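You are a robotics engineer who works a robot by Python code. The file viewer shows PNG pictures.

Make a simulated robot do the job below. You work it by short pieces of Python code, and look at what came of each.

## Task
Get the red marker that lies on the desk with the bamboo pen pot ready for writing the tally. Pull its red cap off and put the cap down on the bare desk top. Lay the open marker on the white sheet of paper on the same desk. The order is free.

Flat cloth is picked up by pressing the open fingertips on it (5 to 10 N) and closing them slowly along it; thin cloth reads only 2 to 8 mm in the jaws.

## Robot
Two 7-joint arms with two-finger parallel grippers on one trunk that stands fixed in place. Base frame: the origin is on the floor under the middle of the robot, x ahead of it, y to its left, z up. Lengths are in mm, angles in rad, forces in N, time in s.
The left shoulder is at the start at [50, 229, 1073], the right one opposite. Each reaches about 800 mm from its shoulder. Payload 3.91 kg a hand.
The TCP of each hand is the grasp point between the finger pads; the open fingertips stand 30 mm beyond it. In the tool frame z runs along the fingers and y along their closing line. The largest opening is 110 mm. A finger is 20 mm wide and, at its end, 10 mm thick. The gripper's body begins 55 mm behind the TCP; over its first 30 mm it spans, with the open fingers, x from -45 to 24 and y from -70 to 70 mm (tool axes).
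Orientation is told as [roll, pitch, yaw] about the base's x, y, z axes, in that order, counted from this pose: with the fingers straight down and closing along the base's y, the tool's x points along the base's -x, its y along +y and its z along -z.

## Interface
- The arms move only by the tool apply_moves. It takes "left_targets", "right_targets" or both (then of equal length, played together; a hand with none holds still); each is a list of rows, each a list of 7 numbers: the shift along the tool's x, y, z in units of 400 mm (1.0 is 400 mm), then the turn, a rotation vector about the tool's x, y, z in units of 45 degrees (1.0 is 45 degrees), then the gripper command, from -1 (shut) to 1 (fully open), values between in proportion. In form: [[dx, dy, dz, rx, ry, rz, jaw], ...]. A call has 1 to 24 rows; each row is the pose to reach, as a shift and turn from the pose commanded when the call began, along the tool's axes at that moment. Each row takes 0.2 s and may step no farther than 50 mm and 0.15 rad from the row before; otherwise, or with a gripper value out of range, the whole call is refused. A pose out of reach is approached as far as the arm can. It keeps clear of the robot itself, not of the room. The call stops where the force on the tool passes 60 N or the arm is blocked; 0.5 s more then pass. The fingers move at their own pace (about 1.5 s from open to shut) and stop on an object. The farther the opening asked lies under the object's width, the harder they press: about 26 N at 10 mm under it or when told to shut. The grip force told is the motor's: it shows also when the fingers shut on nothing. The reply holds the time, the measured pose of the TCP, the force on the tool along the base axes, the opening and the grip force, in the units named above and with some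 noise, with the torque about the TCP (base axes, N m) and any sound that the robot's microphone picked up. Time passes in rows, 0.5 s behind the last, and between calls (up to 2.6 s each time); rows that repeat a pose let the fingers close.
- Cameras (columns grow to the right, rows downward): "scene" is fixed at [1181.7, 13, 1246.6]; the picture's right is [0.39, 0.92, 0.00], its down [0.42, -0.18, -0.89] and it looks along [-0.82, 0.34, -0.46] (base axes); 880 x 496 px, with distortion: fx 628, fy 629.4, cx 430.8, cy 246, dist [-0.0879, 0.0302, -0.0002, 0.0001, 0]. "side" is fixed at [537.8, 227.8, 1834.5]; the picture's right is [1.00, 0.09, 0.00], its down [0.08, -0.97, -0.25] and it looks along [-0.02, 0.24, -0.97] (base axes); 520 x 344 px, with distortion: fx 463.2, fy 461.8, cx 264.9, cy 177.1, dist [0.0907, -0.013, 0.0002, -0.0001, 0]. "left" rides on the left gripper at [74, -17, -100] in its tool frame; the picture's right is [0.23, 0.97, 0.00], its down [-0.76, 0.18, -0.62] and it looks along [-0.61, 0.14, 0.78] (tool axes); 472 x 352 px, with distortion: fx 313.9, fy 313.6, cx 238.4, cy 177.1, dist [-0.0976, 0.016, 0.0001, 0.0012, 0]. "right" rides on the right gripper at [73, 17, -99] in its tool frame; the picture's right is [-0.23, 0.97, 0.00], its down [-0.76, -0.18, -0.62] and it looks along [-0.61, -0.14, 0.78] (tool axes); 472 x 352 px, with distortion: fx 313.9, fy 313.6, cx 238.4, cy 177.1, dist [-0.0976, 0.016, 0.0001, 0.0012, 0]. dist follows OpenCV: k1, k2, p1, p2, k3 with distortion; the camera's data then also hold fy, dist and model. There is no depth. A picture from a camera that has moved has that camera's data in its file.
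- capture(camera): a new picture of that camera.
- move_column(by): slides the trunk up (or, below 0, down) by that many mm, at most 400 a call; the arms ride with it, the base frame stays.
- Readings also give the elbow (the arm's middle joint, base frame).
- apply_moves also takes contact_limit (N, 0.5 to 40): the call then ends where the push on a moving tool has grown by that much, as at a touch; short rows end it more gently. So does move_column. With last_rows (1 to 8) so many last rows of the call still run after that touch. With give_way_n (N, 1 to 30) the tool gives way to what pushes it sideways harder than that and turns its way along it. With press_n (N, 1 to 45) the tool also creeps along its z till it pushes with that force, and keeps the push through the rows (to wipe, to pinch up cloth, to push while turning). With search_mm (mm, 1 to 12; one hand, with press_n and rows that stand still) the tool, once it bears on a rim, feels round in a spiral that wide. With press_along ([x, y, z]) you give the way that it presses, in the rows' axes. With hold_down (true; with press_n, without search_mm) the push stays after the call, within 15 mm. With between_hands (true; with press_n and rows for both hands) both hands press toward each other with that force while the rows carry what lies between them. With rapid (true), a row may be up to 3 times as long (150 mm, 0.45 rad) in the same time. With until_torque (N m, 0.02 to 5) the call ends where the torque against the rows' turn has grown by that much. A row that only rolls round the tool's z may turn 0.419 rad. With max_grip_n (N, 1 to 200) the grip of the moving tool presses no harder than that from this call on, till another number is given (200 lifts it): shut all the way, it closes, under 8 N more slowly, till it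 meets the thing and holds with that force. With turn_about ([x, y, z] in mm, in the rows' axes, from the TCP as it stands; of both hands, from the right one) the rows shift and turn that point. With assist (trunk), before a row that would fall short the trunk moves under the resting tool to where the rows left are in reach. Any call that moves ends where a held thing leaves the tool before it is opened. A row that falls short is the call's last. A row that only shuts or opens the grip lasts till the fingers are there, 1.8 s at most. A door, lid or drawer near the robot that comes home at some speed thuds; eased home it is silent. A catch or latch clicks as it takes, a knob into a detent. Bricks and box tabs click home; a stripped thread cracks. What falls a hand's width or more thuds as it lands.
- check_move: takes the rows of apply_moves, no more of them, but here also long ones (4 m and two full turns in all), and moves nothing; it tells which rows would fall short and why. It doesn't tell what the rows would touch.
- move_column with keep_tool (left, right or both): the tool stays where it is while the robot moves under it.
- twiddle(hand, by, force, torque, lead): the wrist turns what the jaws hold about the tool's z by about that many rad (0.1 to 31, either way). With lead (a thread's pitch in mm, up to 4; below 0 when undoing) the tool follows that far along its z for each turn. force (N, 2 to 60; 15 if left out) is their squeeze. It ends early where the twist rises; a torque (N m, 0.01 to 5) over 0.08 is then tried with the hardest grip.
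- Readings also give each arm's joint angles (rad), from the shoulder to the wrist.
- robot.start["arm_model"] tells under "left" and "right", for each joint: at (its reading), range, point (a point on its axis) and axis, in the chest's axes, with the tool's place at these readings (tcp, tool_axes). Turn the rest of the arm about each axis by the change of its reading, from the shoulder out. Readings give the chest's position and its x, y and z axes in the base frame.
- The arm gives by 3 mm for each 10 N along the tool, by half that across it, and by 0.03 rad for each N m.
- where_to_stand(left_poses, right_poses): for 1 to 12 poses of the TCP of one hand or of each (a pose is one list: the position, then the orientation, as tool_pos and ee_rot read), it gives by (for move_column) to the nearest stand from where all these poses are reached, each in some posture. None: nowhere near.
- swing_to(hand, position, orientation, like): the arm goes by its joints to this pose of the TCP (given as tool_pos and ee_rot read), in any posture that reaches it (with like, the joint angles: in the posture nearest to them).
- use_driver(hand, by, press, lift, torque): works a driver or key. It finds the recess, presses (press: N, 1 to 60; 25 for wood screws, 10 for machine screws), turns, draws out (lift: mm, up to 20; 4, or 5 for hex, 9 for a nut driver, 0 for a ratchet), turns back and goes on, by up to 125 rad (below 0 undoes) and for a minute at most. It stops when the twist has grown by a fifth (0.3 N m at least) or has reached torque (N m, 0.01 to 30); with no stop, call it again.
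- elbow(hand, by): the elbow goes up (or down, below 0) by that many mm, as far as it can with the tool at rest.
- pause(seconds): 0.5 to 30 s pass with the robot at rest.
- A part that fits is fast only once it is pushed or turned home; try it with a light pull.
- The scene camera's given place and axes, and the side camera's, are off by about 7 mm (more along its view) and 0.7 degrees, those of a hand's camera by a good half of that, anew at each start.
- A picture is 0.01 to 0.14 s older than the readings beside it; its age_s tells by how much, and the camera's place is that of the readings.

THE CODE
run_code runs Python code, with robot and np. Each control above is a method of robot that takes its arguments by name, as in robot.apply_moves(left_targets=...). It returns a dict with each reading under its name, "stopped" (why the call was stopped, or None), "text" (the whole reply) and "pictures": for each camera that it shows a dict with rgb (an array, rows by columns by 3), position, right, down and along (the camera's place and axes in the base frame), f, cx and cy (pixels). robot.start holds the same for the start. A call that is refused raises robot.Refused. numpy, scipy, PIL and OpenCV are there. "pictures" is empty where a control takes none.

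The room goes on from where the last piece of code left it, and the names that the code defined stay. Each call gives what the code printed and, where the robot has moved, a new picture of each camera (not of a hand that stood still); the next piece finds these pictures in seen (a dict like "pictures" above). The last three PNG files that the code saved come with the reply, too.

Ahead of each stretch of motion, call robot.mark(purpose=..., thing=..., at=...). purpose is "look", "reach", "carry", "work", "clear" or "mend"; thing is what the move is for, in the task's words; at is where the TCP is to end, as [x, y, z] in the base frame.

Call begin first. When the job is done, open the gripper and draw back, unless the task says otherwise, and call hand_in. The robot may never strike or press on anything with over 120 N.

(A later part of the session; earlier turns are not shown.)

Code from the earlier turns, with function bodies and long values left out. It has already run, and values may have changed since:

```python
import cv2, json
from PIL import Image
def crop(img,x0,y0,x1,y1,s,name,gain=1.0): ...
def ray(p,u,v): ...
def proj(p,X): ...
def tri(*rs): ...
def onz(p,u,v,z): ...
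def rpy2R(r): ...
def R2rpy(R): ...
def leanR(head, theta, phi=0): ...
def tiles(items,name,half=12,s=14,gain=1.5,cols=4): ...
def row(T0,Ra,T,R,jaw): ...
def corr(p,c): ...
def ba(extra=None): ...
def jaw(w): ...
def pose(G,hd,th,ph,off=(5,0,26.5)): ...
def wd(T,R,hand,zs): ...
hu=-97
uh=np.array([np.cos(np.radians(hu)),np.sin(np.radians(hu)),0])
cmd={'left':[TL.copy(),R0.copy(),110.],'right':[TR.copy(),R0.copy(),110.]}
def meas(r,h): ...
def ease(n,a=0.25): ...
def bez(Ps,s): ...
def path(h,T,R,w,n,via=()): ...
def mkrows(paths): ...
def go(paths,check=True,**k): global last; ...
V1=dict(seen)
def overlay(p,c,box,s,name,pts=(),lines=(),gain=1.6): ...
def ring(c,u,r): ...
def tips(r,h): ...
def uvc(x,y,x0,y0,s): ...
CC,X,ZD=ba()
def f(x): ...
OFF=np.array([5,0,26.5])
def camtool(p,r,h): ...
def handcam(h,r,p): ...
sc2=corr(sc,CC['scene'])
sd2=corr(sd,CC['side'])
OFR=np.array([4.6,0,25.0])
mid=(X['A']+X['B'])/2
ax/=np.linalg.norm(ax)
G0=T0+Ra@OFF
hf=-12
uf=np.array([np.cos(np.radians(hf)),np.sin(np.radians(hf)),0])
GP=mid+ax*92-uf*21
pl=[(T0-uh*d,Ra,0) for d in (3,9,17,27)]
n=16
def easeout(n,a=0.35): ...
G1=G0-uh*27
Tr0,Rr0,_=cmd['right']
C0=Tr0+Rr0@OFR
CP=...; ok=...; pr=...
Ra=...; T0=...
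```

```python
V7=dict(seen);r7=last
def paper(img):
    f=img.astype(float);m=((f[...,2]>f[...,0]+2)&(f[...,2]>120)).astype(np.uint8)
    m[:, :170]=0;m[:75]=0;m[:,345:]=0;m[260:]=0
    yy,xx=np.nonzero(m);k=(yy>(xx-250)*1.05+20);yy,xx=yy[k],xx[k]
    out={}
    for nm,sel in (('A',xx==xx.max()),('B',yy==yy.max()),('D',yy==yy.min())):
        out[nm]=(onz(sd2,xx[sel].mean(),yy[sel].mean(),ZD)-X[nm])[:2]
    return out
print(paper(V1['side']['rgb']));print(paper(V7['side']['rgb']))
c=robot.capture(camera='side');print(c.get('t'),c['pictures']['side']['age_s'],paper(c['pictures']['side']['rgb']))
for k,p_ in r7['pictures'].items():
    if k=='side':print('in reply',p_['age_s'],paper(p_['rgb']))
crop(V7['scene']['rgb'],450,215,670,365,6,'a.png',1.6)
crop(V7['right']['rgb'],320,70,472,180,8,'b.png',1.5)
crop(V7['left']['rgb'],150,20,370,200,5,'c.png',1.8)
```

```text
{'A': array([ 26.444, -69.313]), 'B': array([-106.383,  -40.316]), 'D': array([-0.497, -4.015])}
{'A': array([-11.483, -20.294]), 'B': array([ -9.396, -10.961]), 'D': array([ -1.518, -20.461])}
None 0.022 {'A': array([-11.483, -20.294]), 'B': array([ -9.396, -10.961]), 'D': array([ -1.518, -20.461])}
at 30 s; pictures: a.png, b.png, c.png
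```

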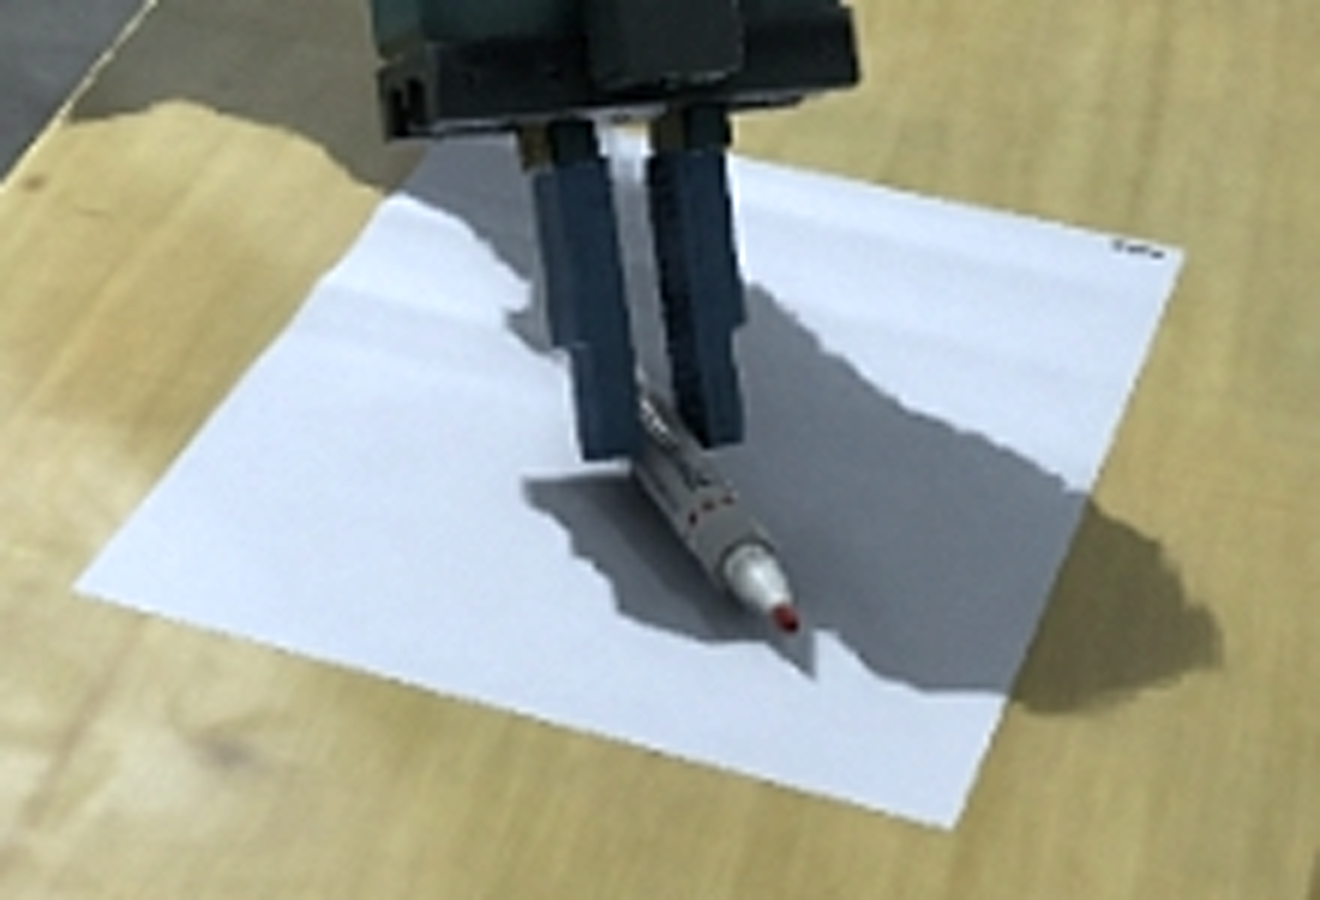

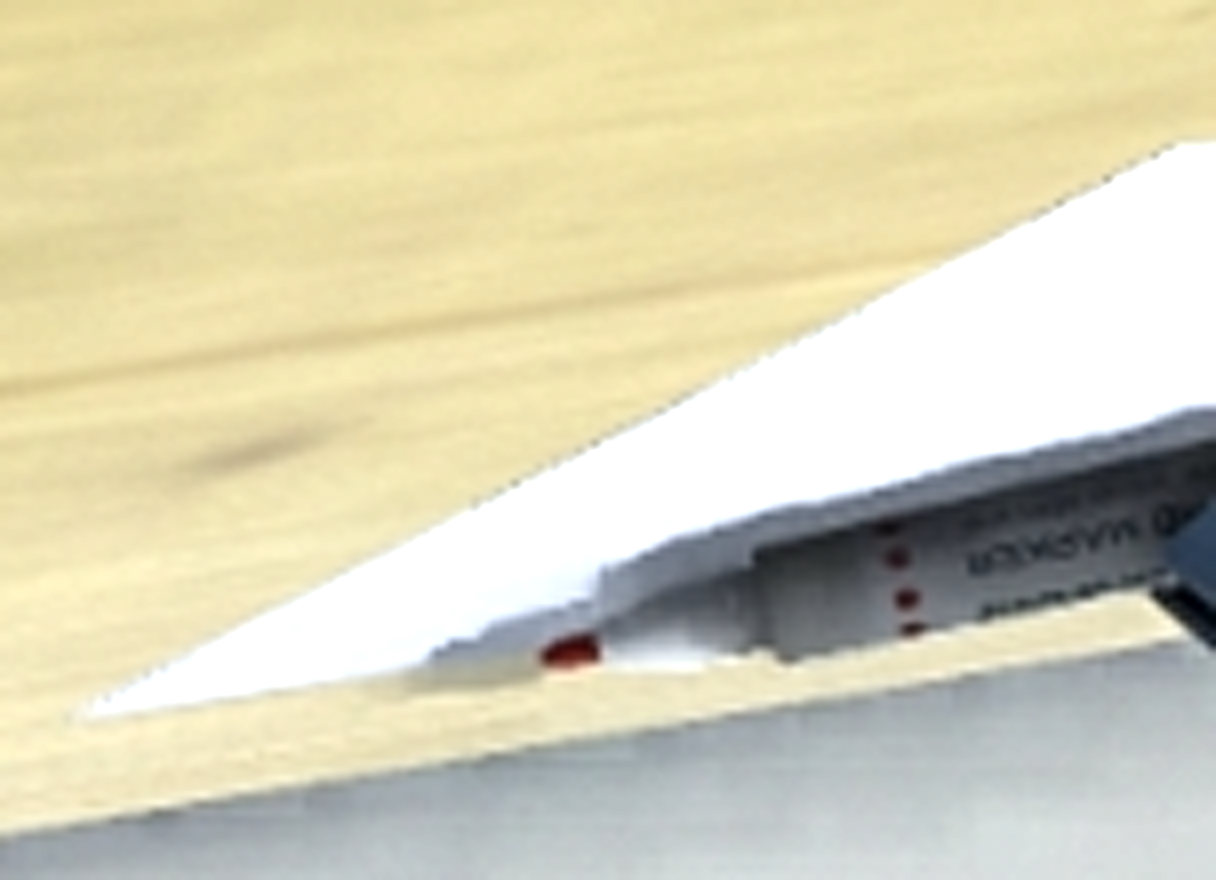

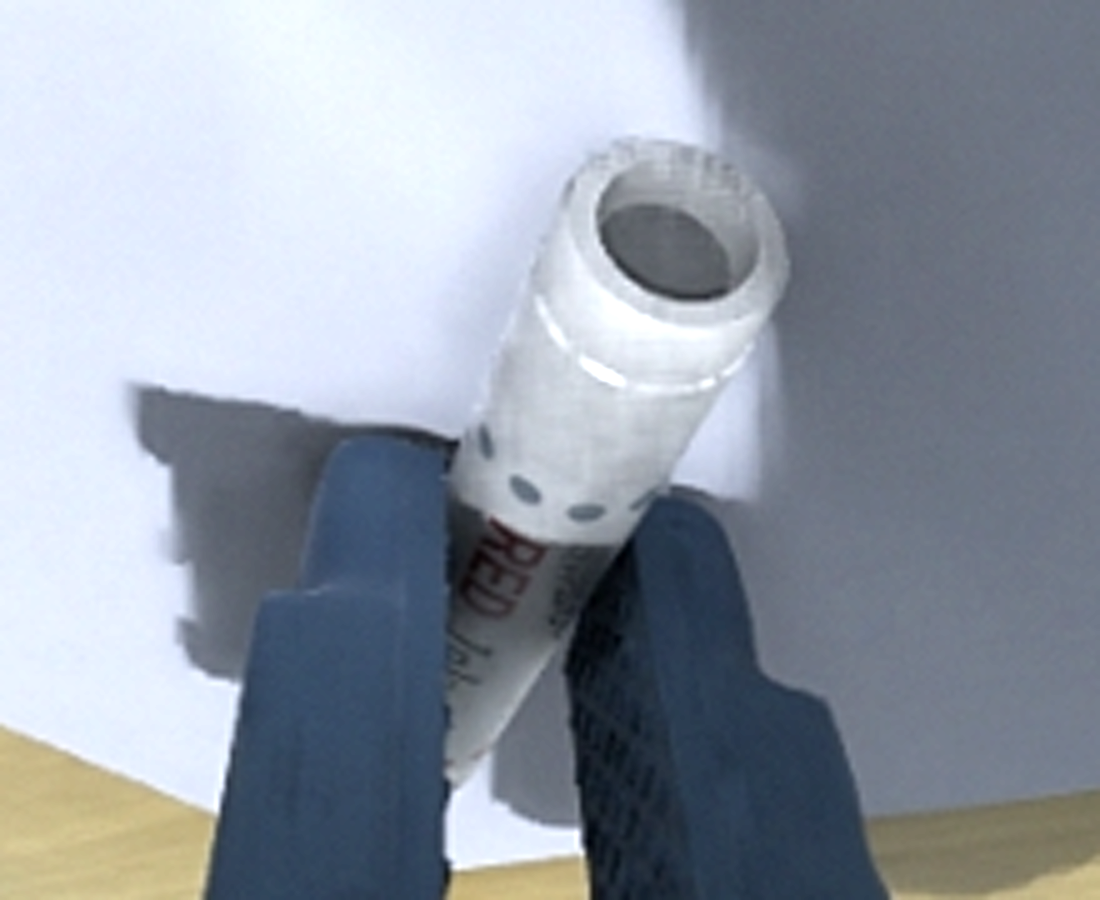

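```python
paths={}
for h,hd,dz,back in (('left',hf,0.8,45),('right',56,0.0,50)):
    T0,Ra,_=cmd[h];T1=T0+[0,0,dz]
    uu=np.array([np.cos(np.radians(hd)),np.sin(np.radians(hd)),0]);Te=T0+[0,0,100]-uu*back
    p=[(T1,Ra,w) for w in (14,19,24,30)]
    p+=[(bez([T1,T1+[0,0,55],Te],s),Ra,30+30*s) for s in ease(8,0.4)]
    paths[h]=p
robot.mark(purpose='clear',thing='open marker and red cap',at=[float(v) for v in paths['left'][-1][0]])
r=go(paths,check=False);r8=last
```

```text
left max step 23.1 0
right max step 23.9 0
left aim [465.483 532.356 883.   ] err [ 0.517 -2.056  0.   ] [ 0.004 -0.003  0.002]
right aim [560.14  208.248 881.   ] err [ 1.36  -1.848 -1.6  ] [ 0.003 -0.003 -0.004]
None
t: 33.9
left_tool_pos: [466.0, 530.3, 883.0]
left_ee_rot: [0.005, -0.578, -0.21]
left_wrist_force: [-0.2, 0.2, -0.3]
left_moment: [-0.03, -0.02, 0.02]
left_opening: 58.6
left_finger_force: 0.0
left_joint angles: [1.122, 1.538, -0.808, 1.569, 1.655, -1.316, -0.183]
left_elbow: [77.6, 536.2, 951.3]
right_tool_pos: [561.5, 206.4, 879.4]
right_ee_rot: [-0.001, -0.789, 0.974]
right_wrist_force: [-0.5, -0.6, -0.6]
right_moment: [0.0, 0.02, -0.02]
right_opening: 59.1
right_finger_force: 0.1
right_joint angles: [1.564, -0.134, -1.316, 1.061, 1.267, -1.019, 0.236]
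right_elbow: [353.6, -171.0, 951.6]
left joints allow a turn about the tool's z of: [2.793, -3.142]
right joints allow a turn about the tool's z of: [2.967, -3.142]
trunk travel left (down, up): [-170.0, 333.0]
chest position: [-0.1, -0.2, 948.1]
chest axes: [[1.0, 0.0, 0.0], [0.0, 1.0, 0.0], [0.0, 0.0, 1.0]]
at 34 s; pictures: scene, right, left, side
```

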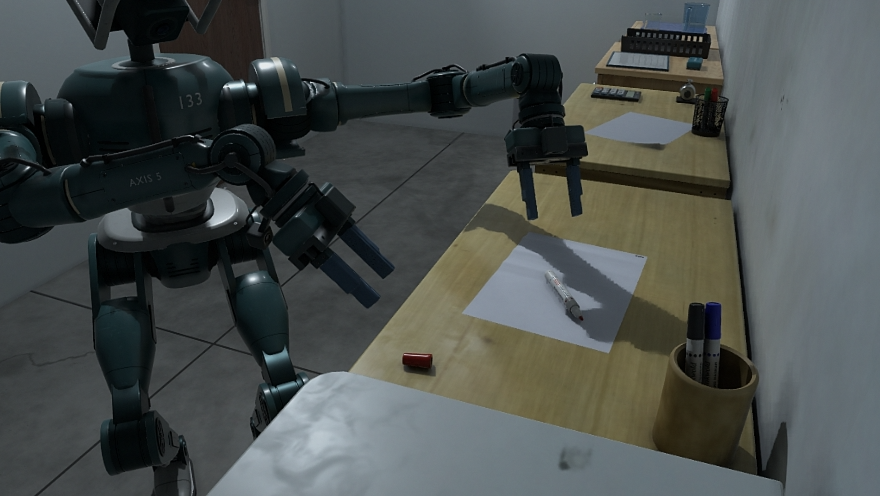

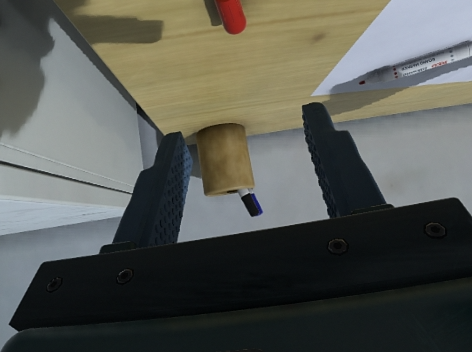

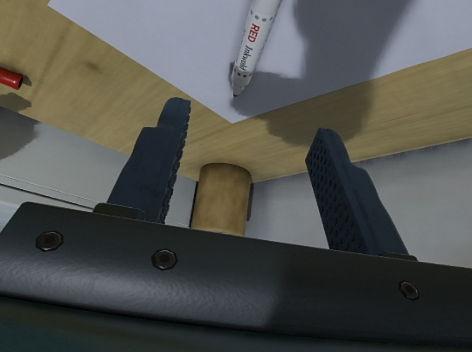

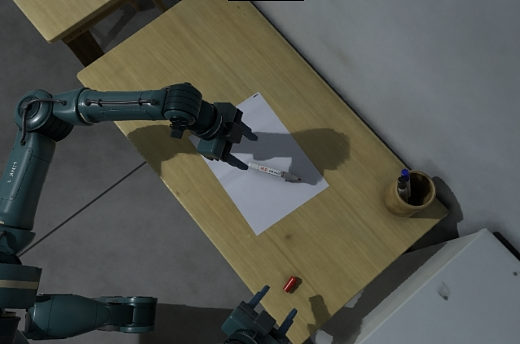

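```python
V8=dict(seen)
r=robot.pause(seconds=1.5)
c=robot.capture(camera='scene')['pictures']['scene']
def redc(img,box):
    x0,y0,x1,y1=box;f=img[y0:y1,x0:x1].astype(float);yy,xx=np.nonzero(f[...,0]>1.6*f[...,1]+5);return xx.mean()+x0,yy.mean()+y0
for im in (V8['scene']['rgb'],c['rgb']):
    print('cap',onz(sc2,*redc(im,(380,335,460,385)),758.5),'nib',onz(sc2,*redc(im,(574,313,600,330)),758.5))
new={k:onz(sc2,*uv,ZD) for k,uv in (('A',(608.8,353)),('B',(462,312.5)),('D',(647.3,256)))}
print({k:new[k]-X[k] for k in new},'middle',np.linalg.norm(((new['B']+new['D'])-(X['B']+X['D']))[:2]/2))
an=lambda v:np.degrees(np.arctan2(v[1],v[0]));print(an(new['A']-new['B'])-an(X['A']-X['B']))
Image.fromarray(cv2.resize(np.vstack([V8['scene']['rgb'][220:400,380:780],c['rgb'][220:400,380:780]]),None,fx=3,fy=3,interpolation=cv2.INTER_CUBIC)).save('a.png')
```

```text
cap [598.453 258.724 758.5  ] nib [601.617 502.447 758.5  ]
cap [598.571 258.633 758.5  ] nib [601.223 502.784 758.5  ]
{'A': array([ -7.32 , -20.328,  -0.165]), 'B': array([-11.705, -15.15 ,  -0.289]), 'D': array([ -3.053, -13.088,  -1.663])} middle 15.930908585235938
-1.8496944429151725
at 35 s; pictures: scene, side, a.png
```

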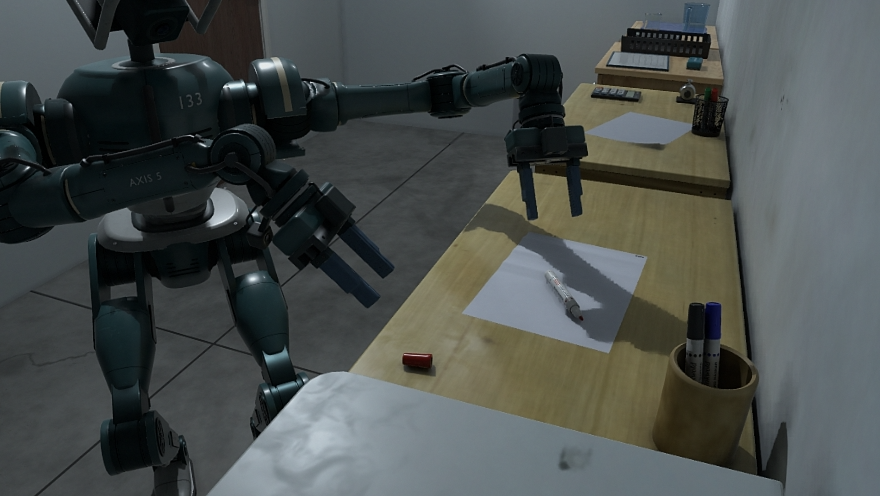

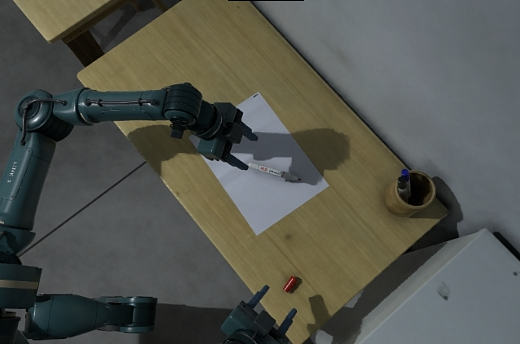

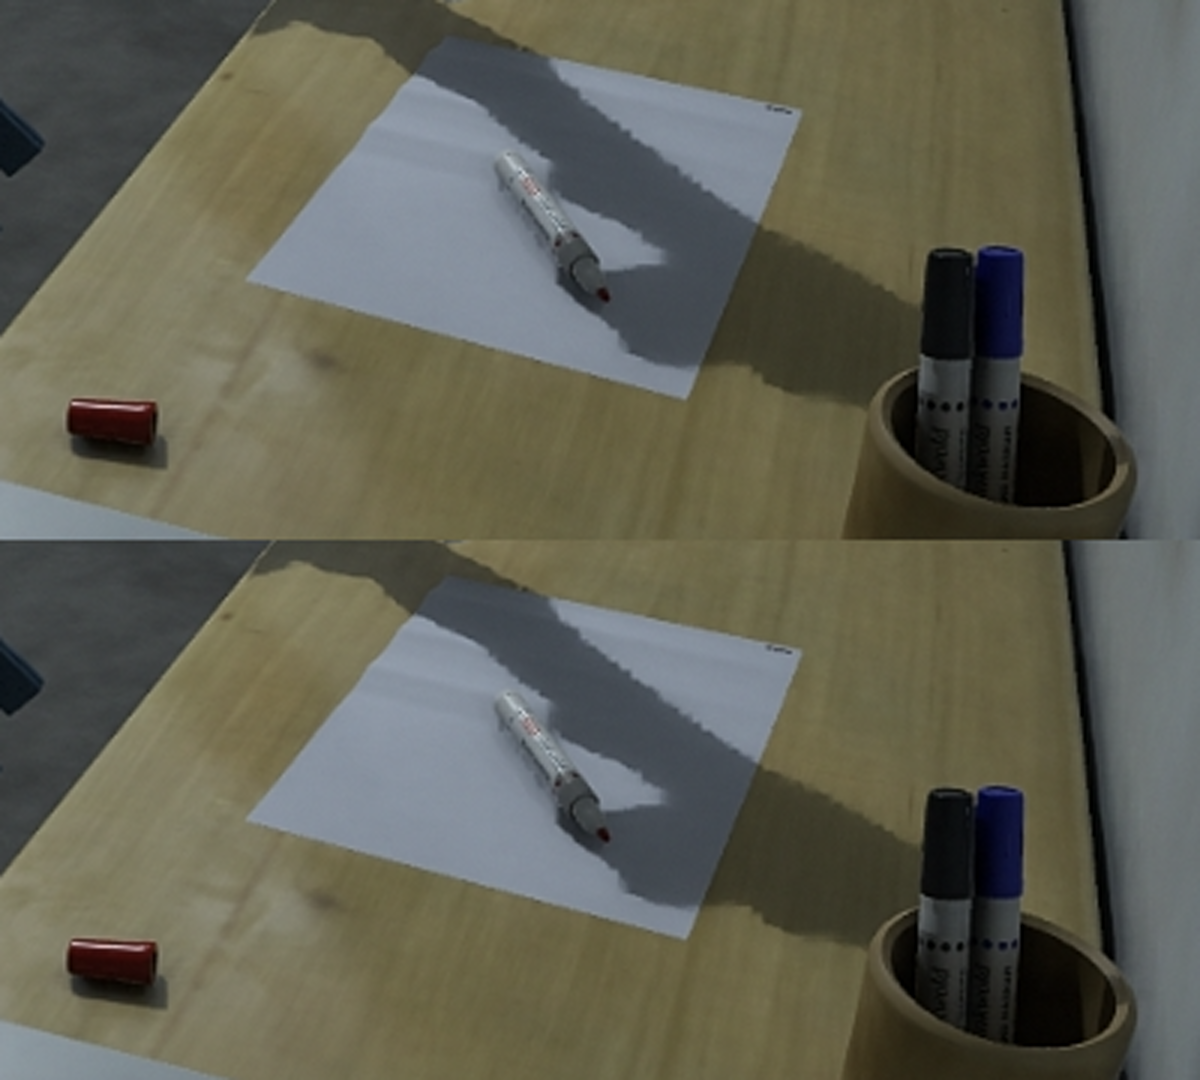

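Request:
hand_in()

```text
Handed in.
```

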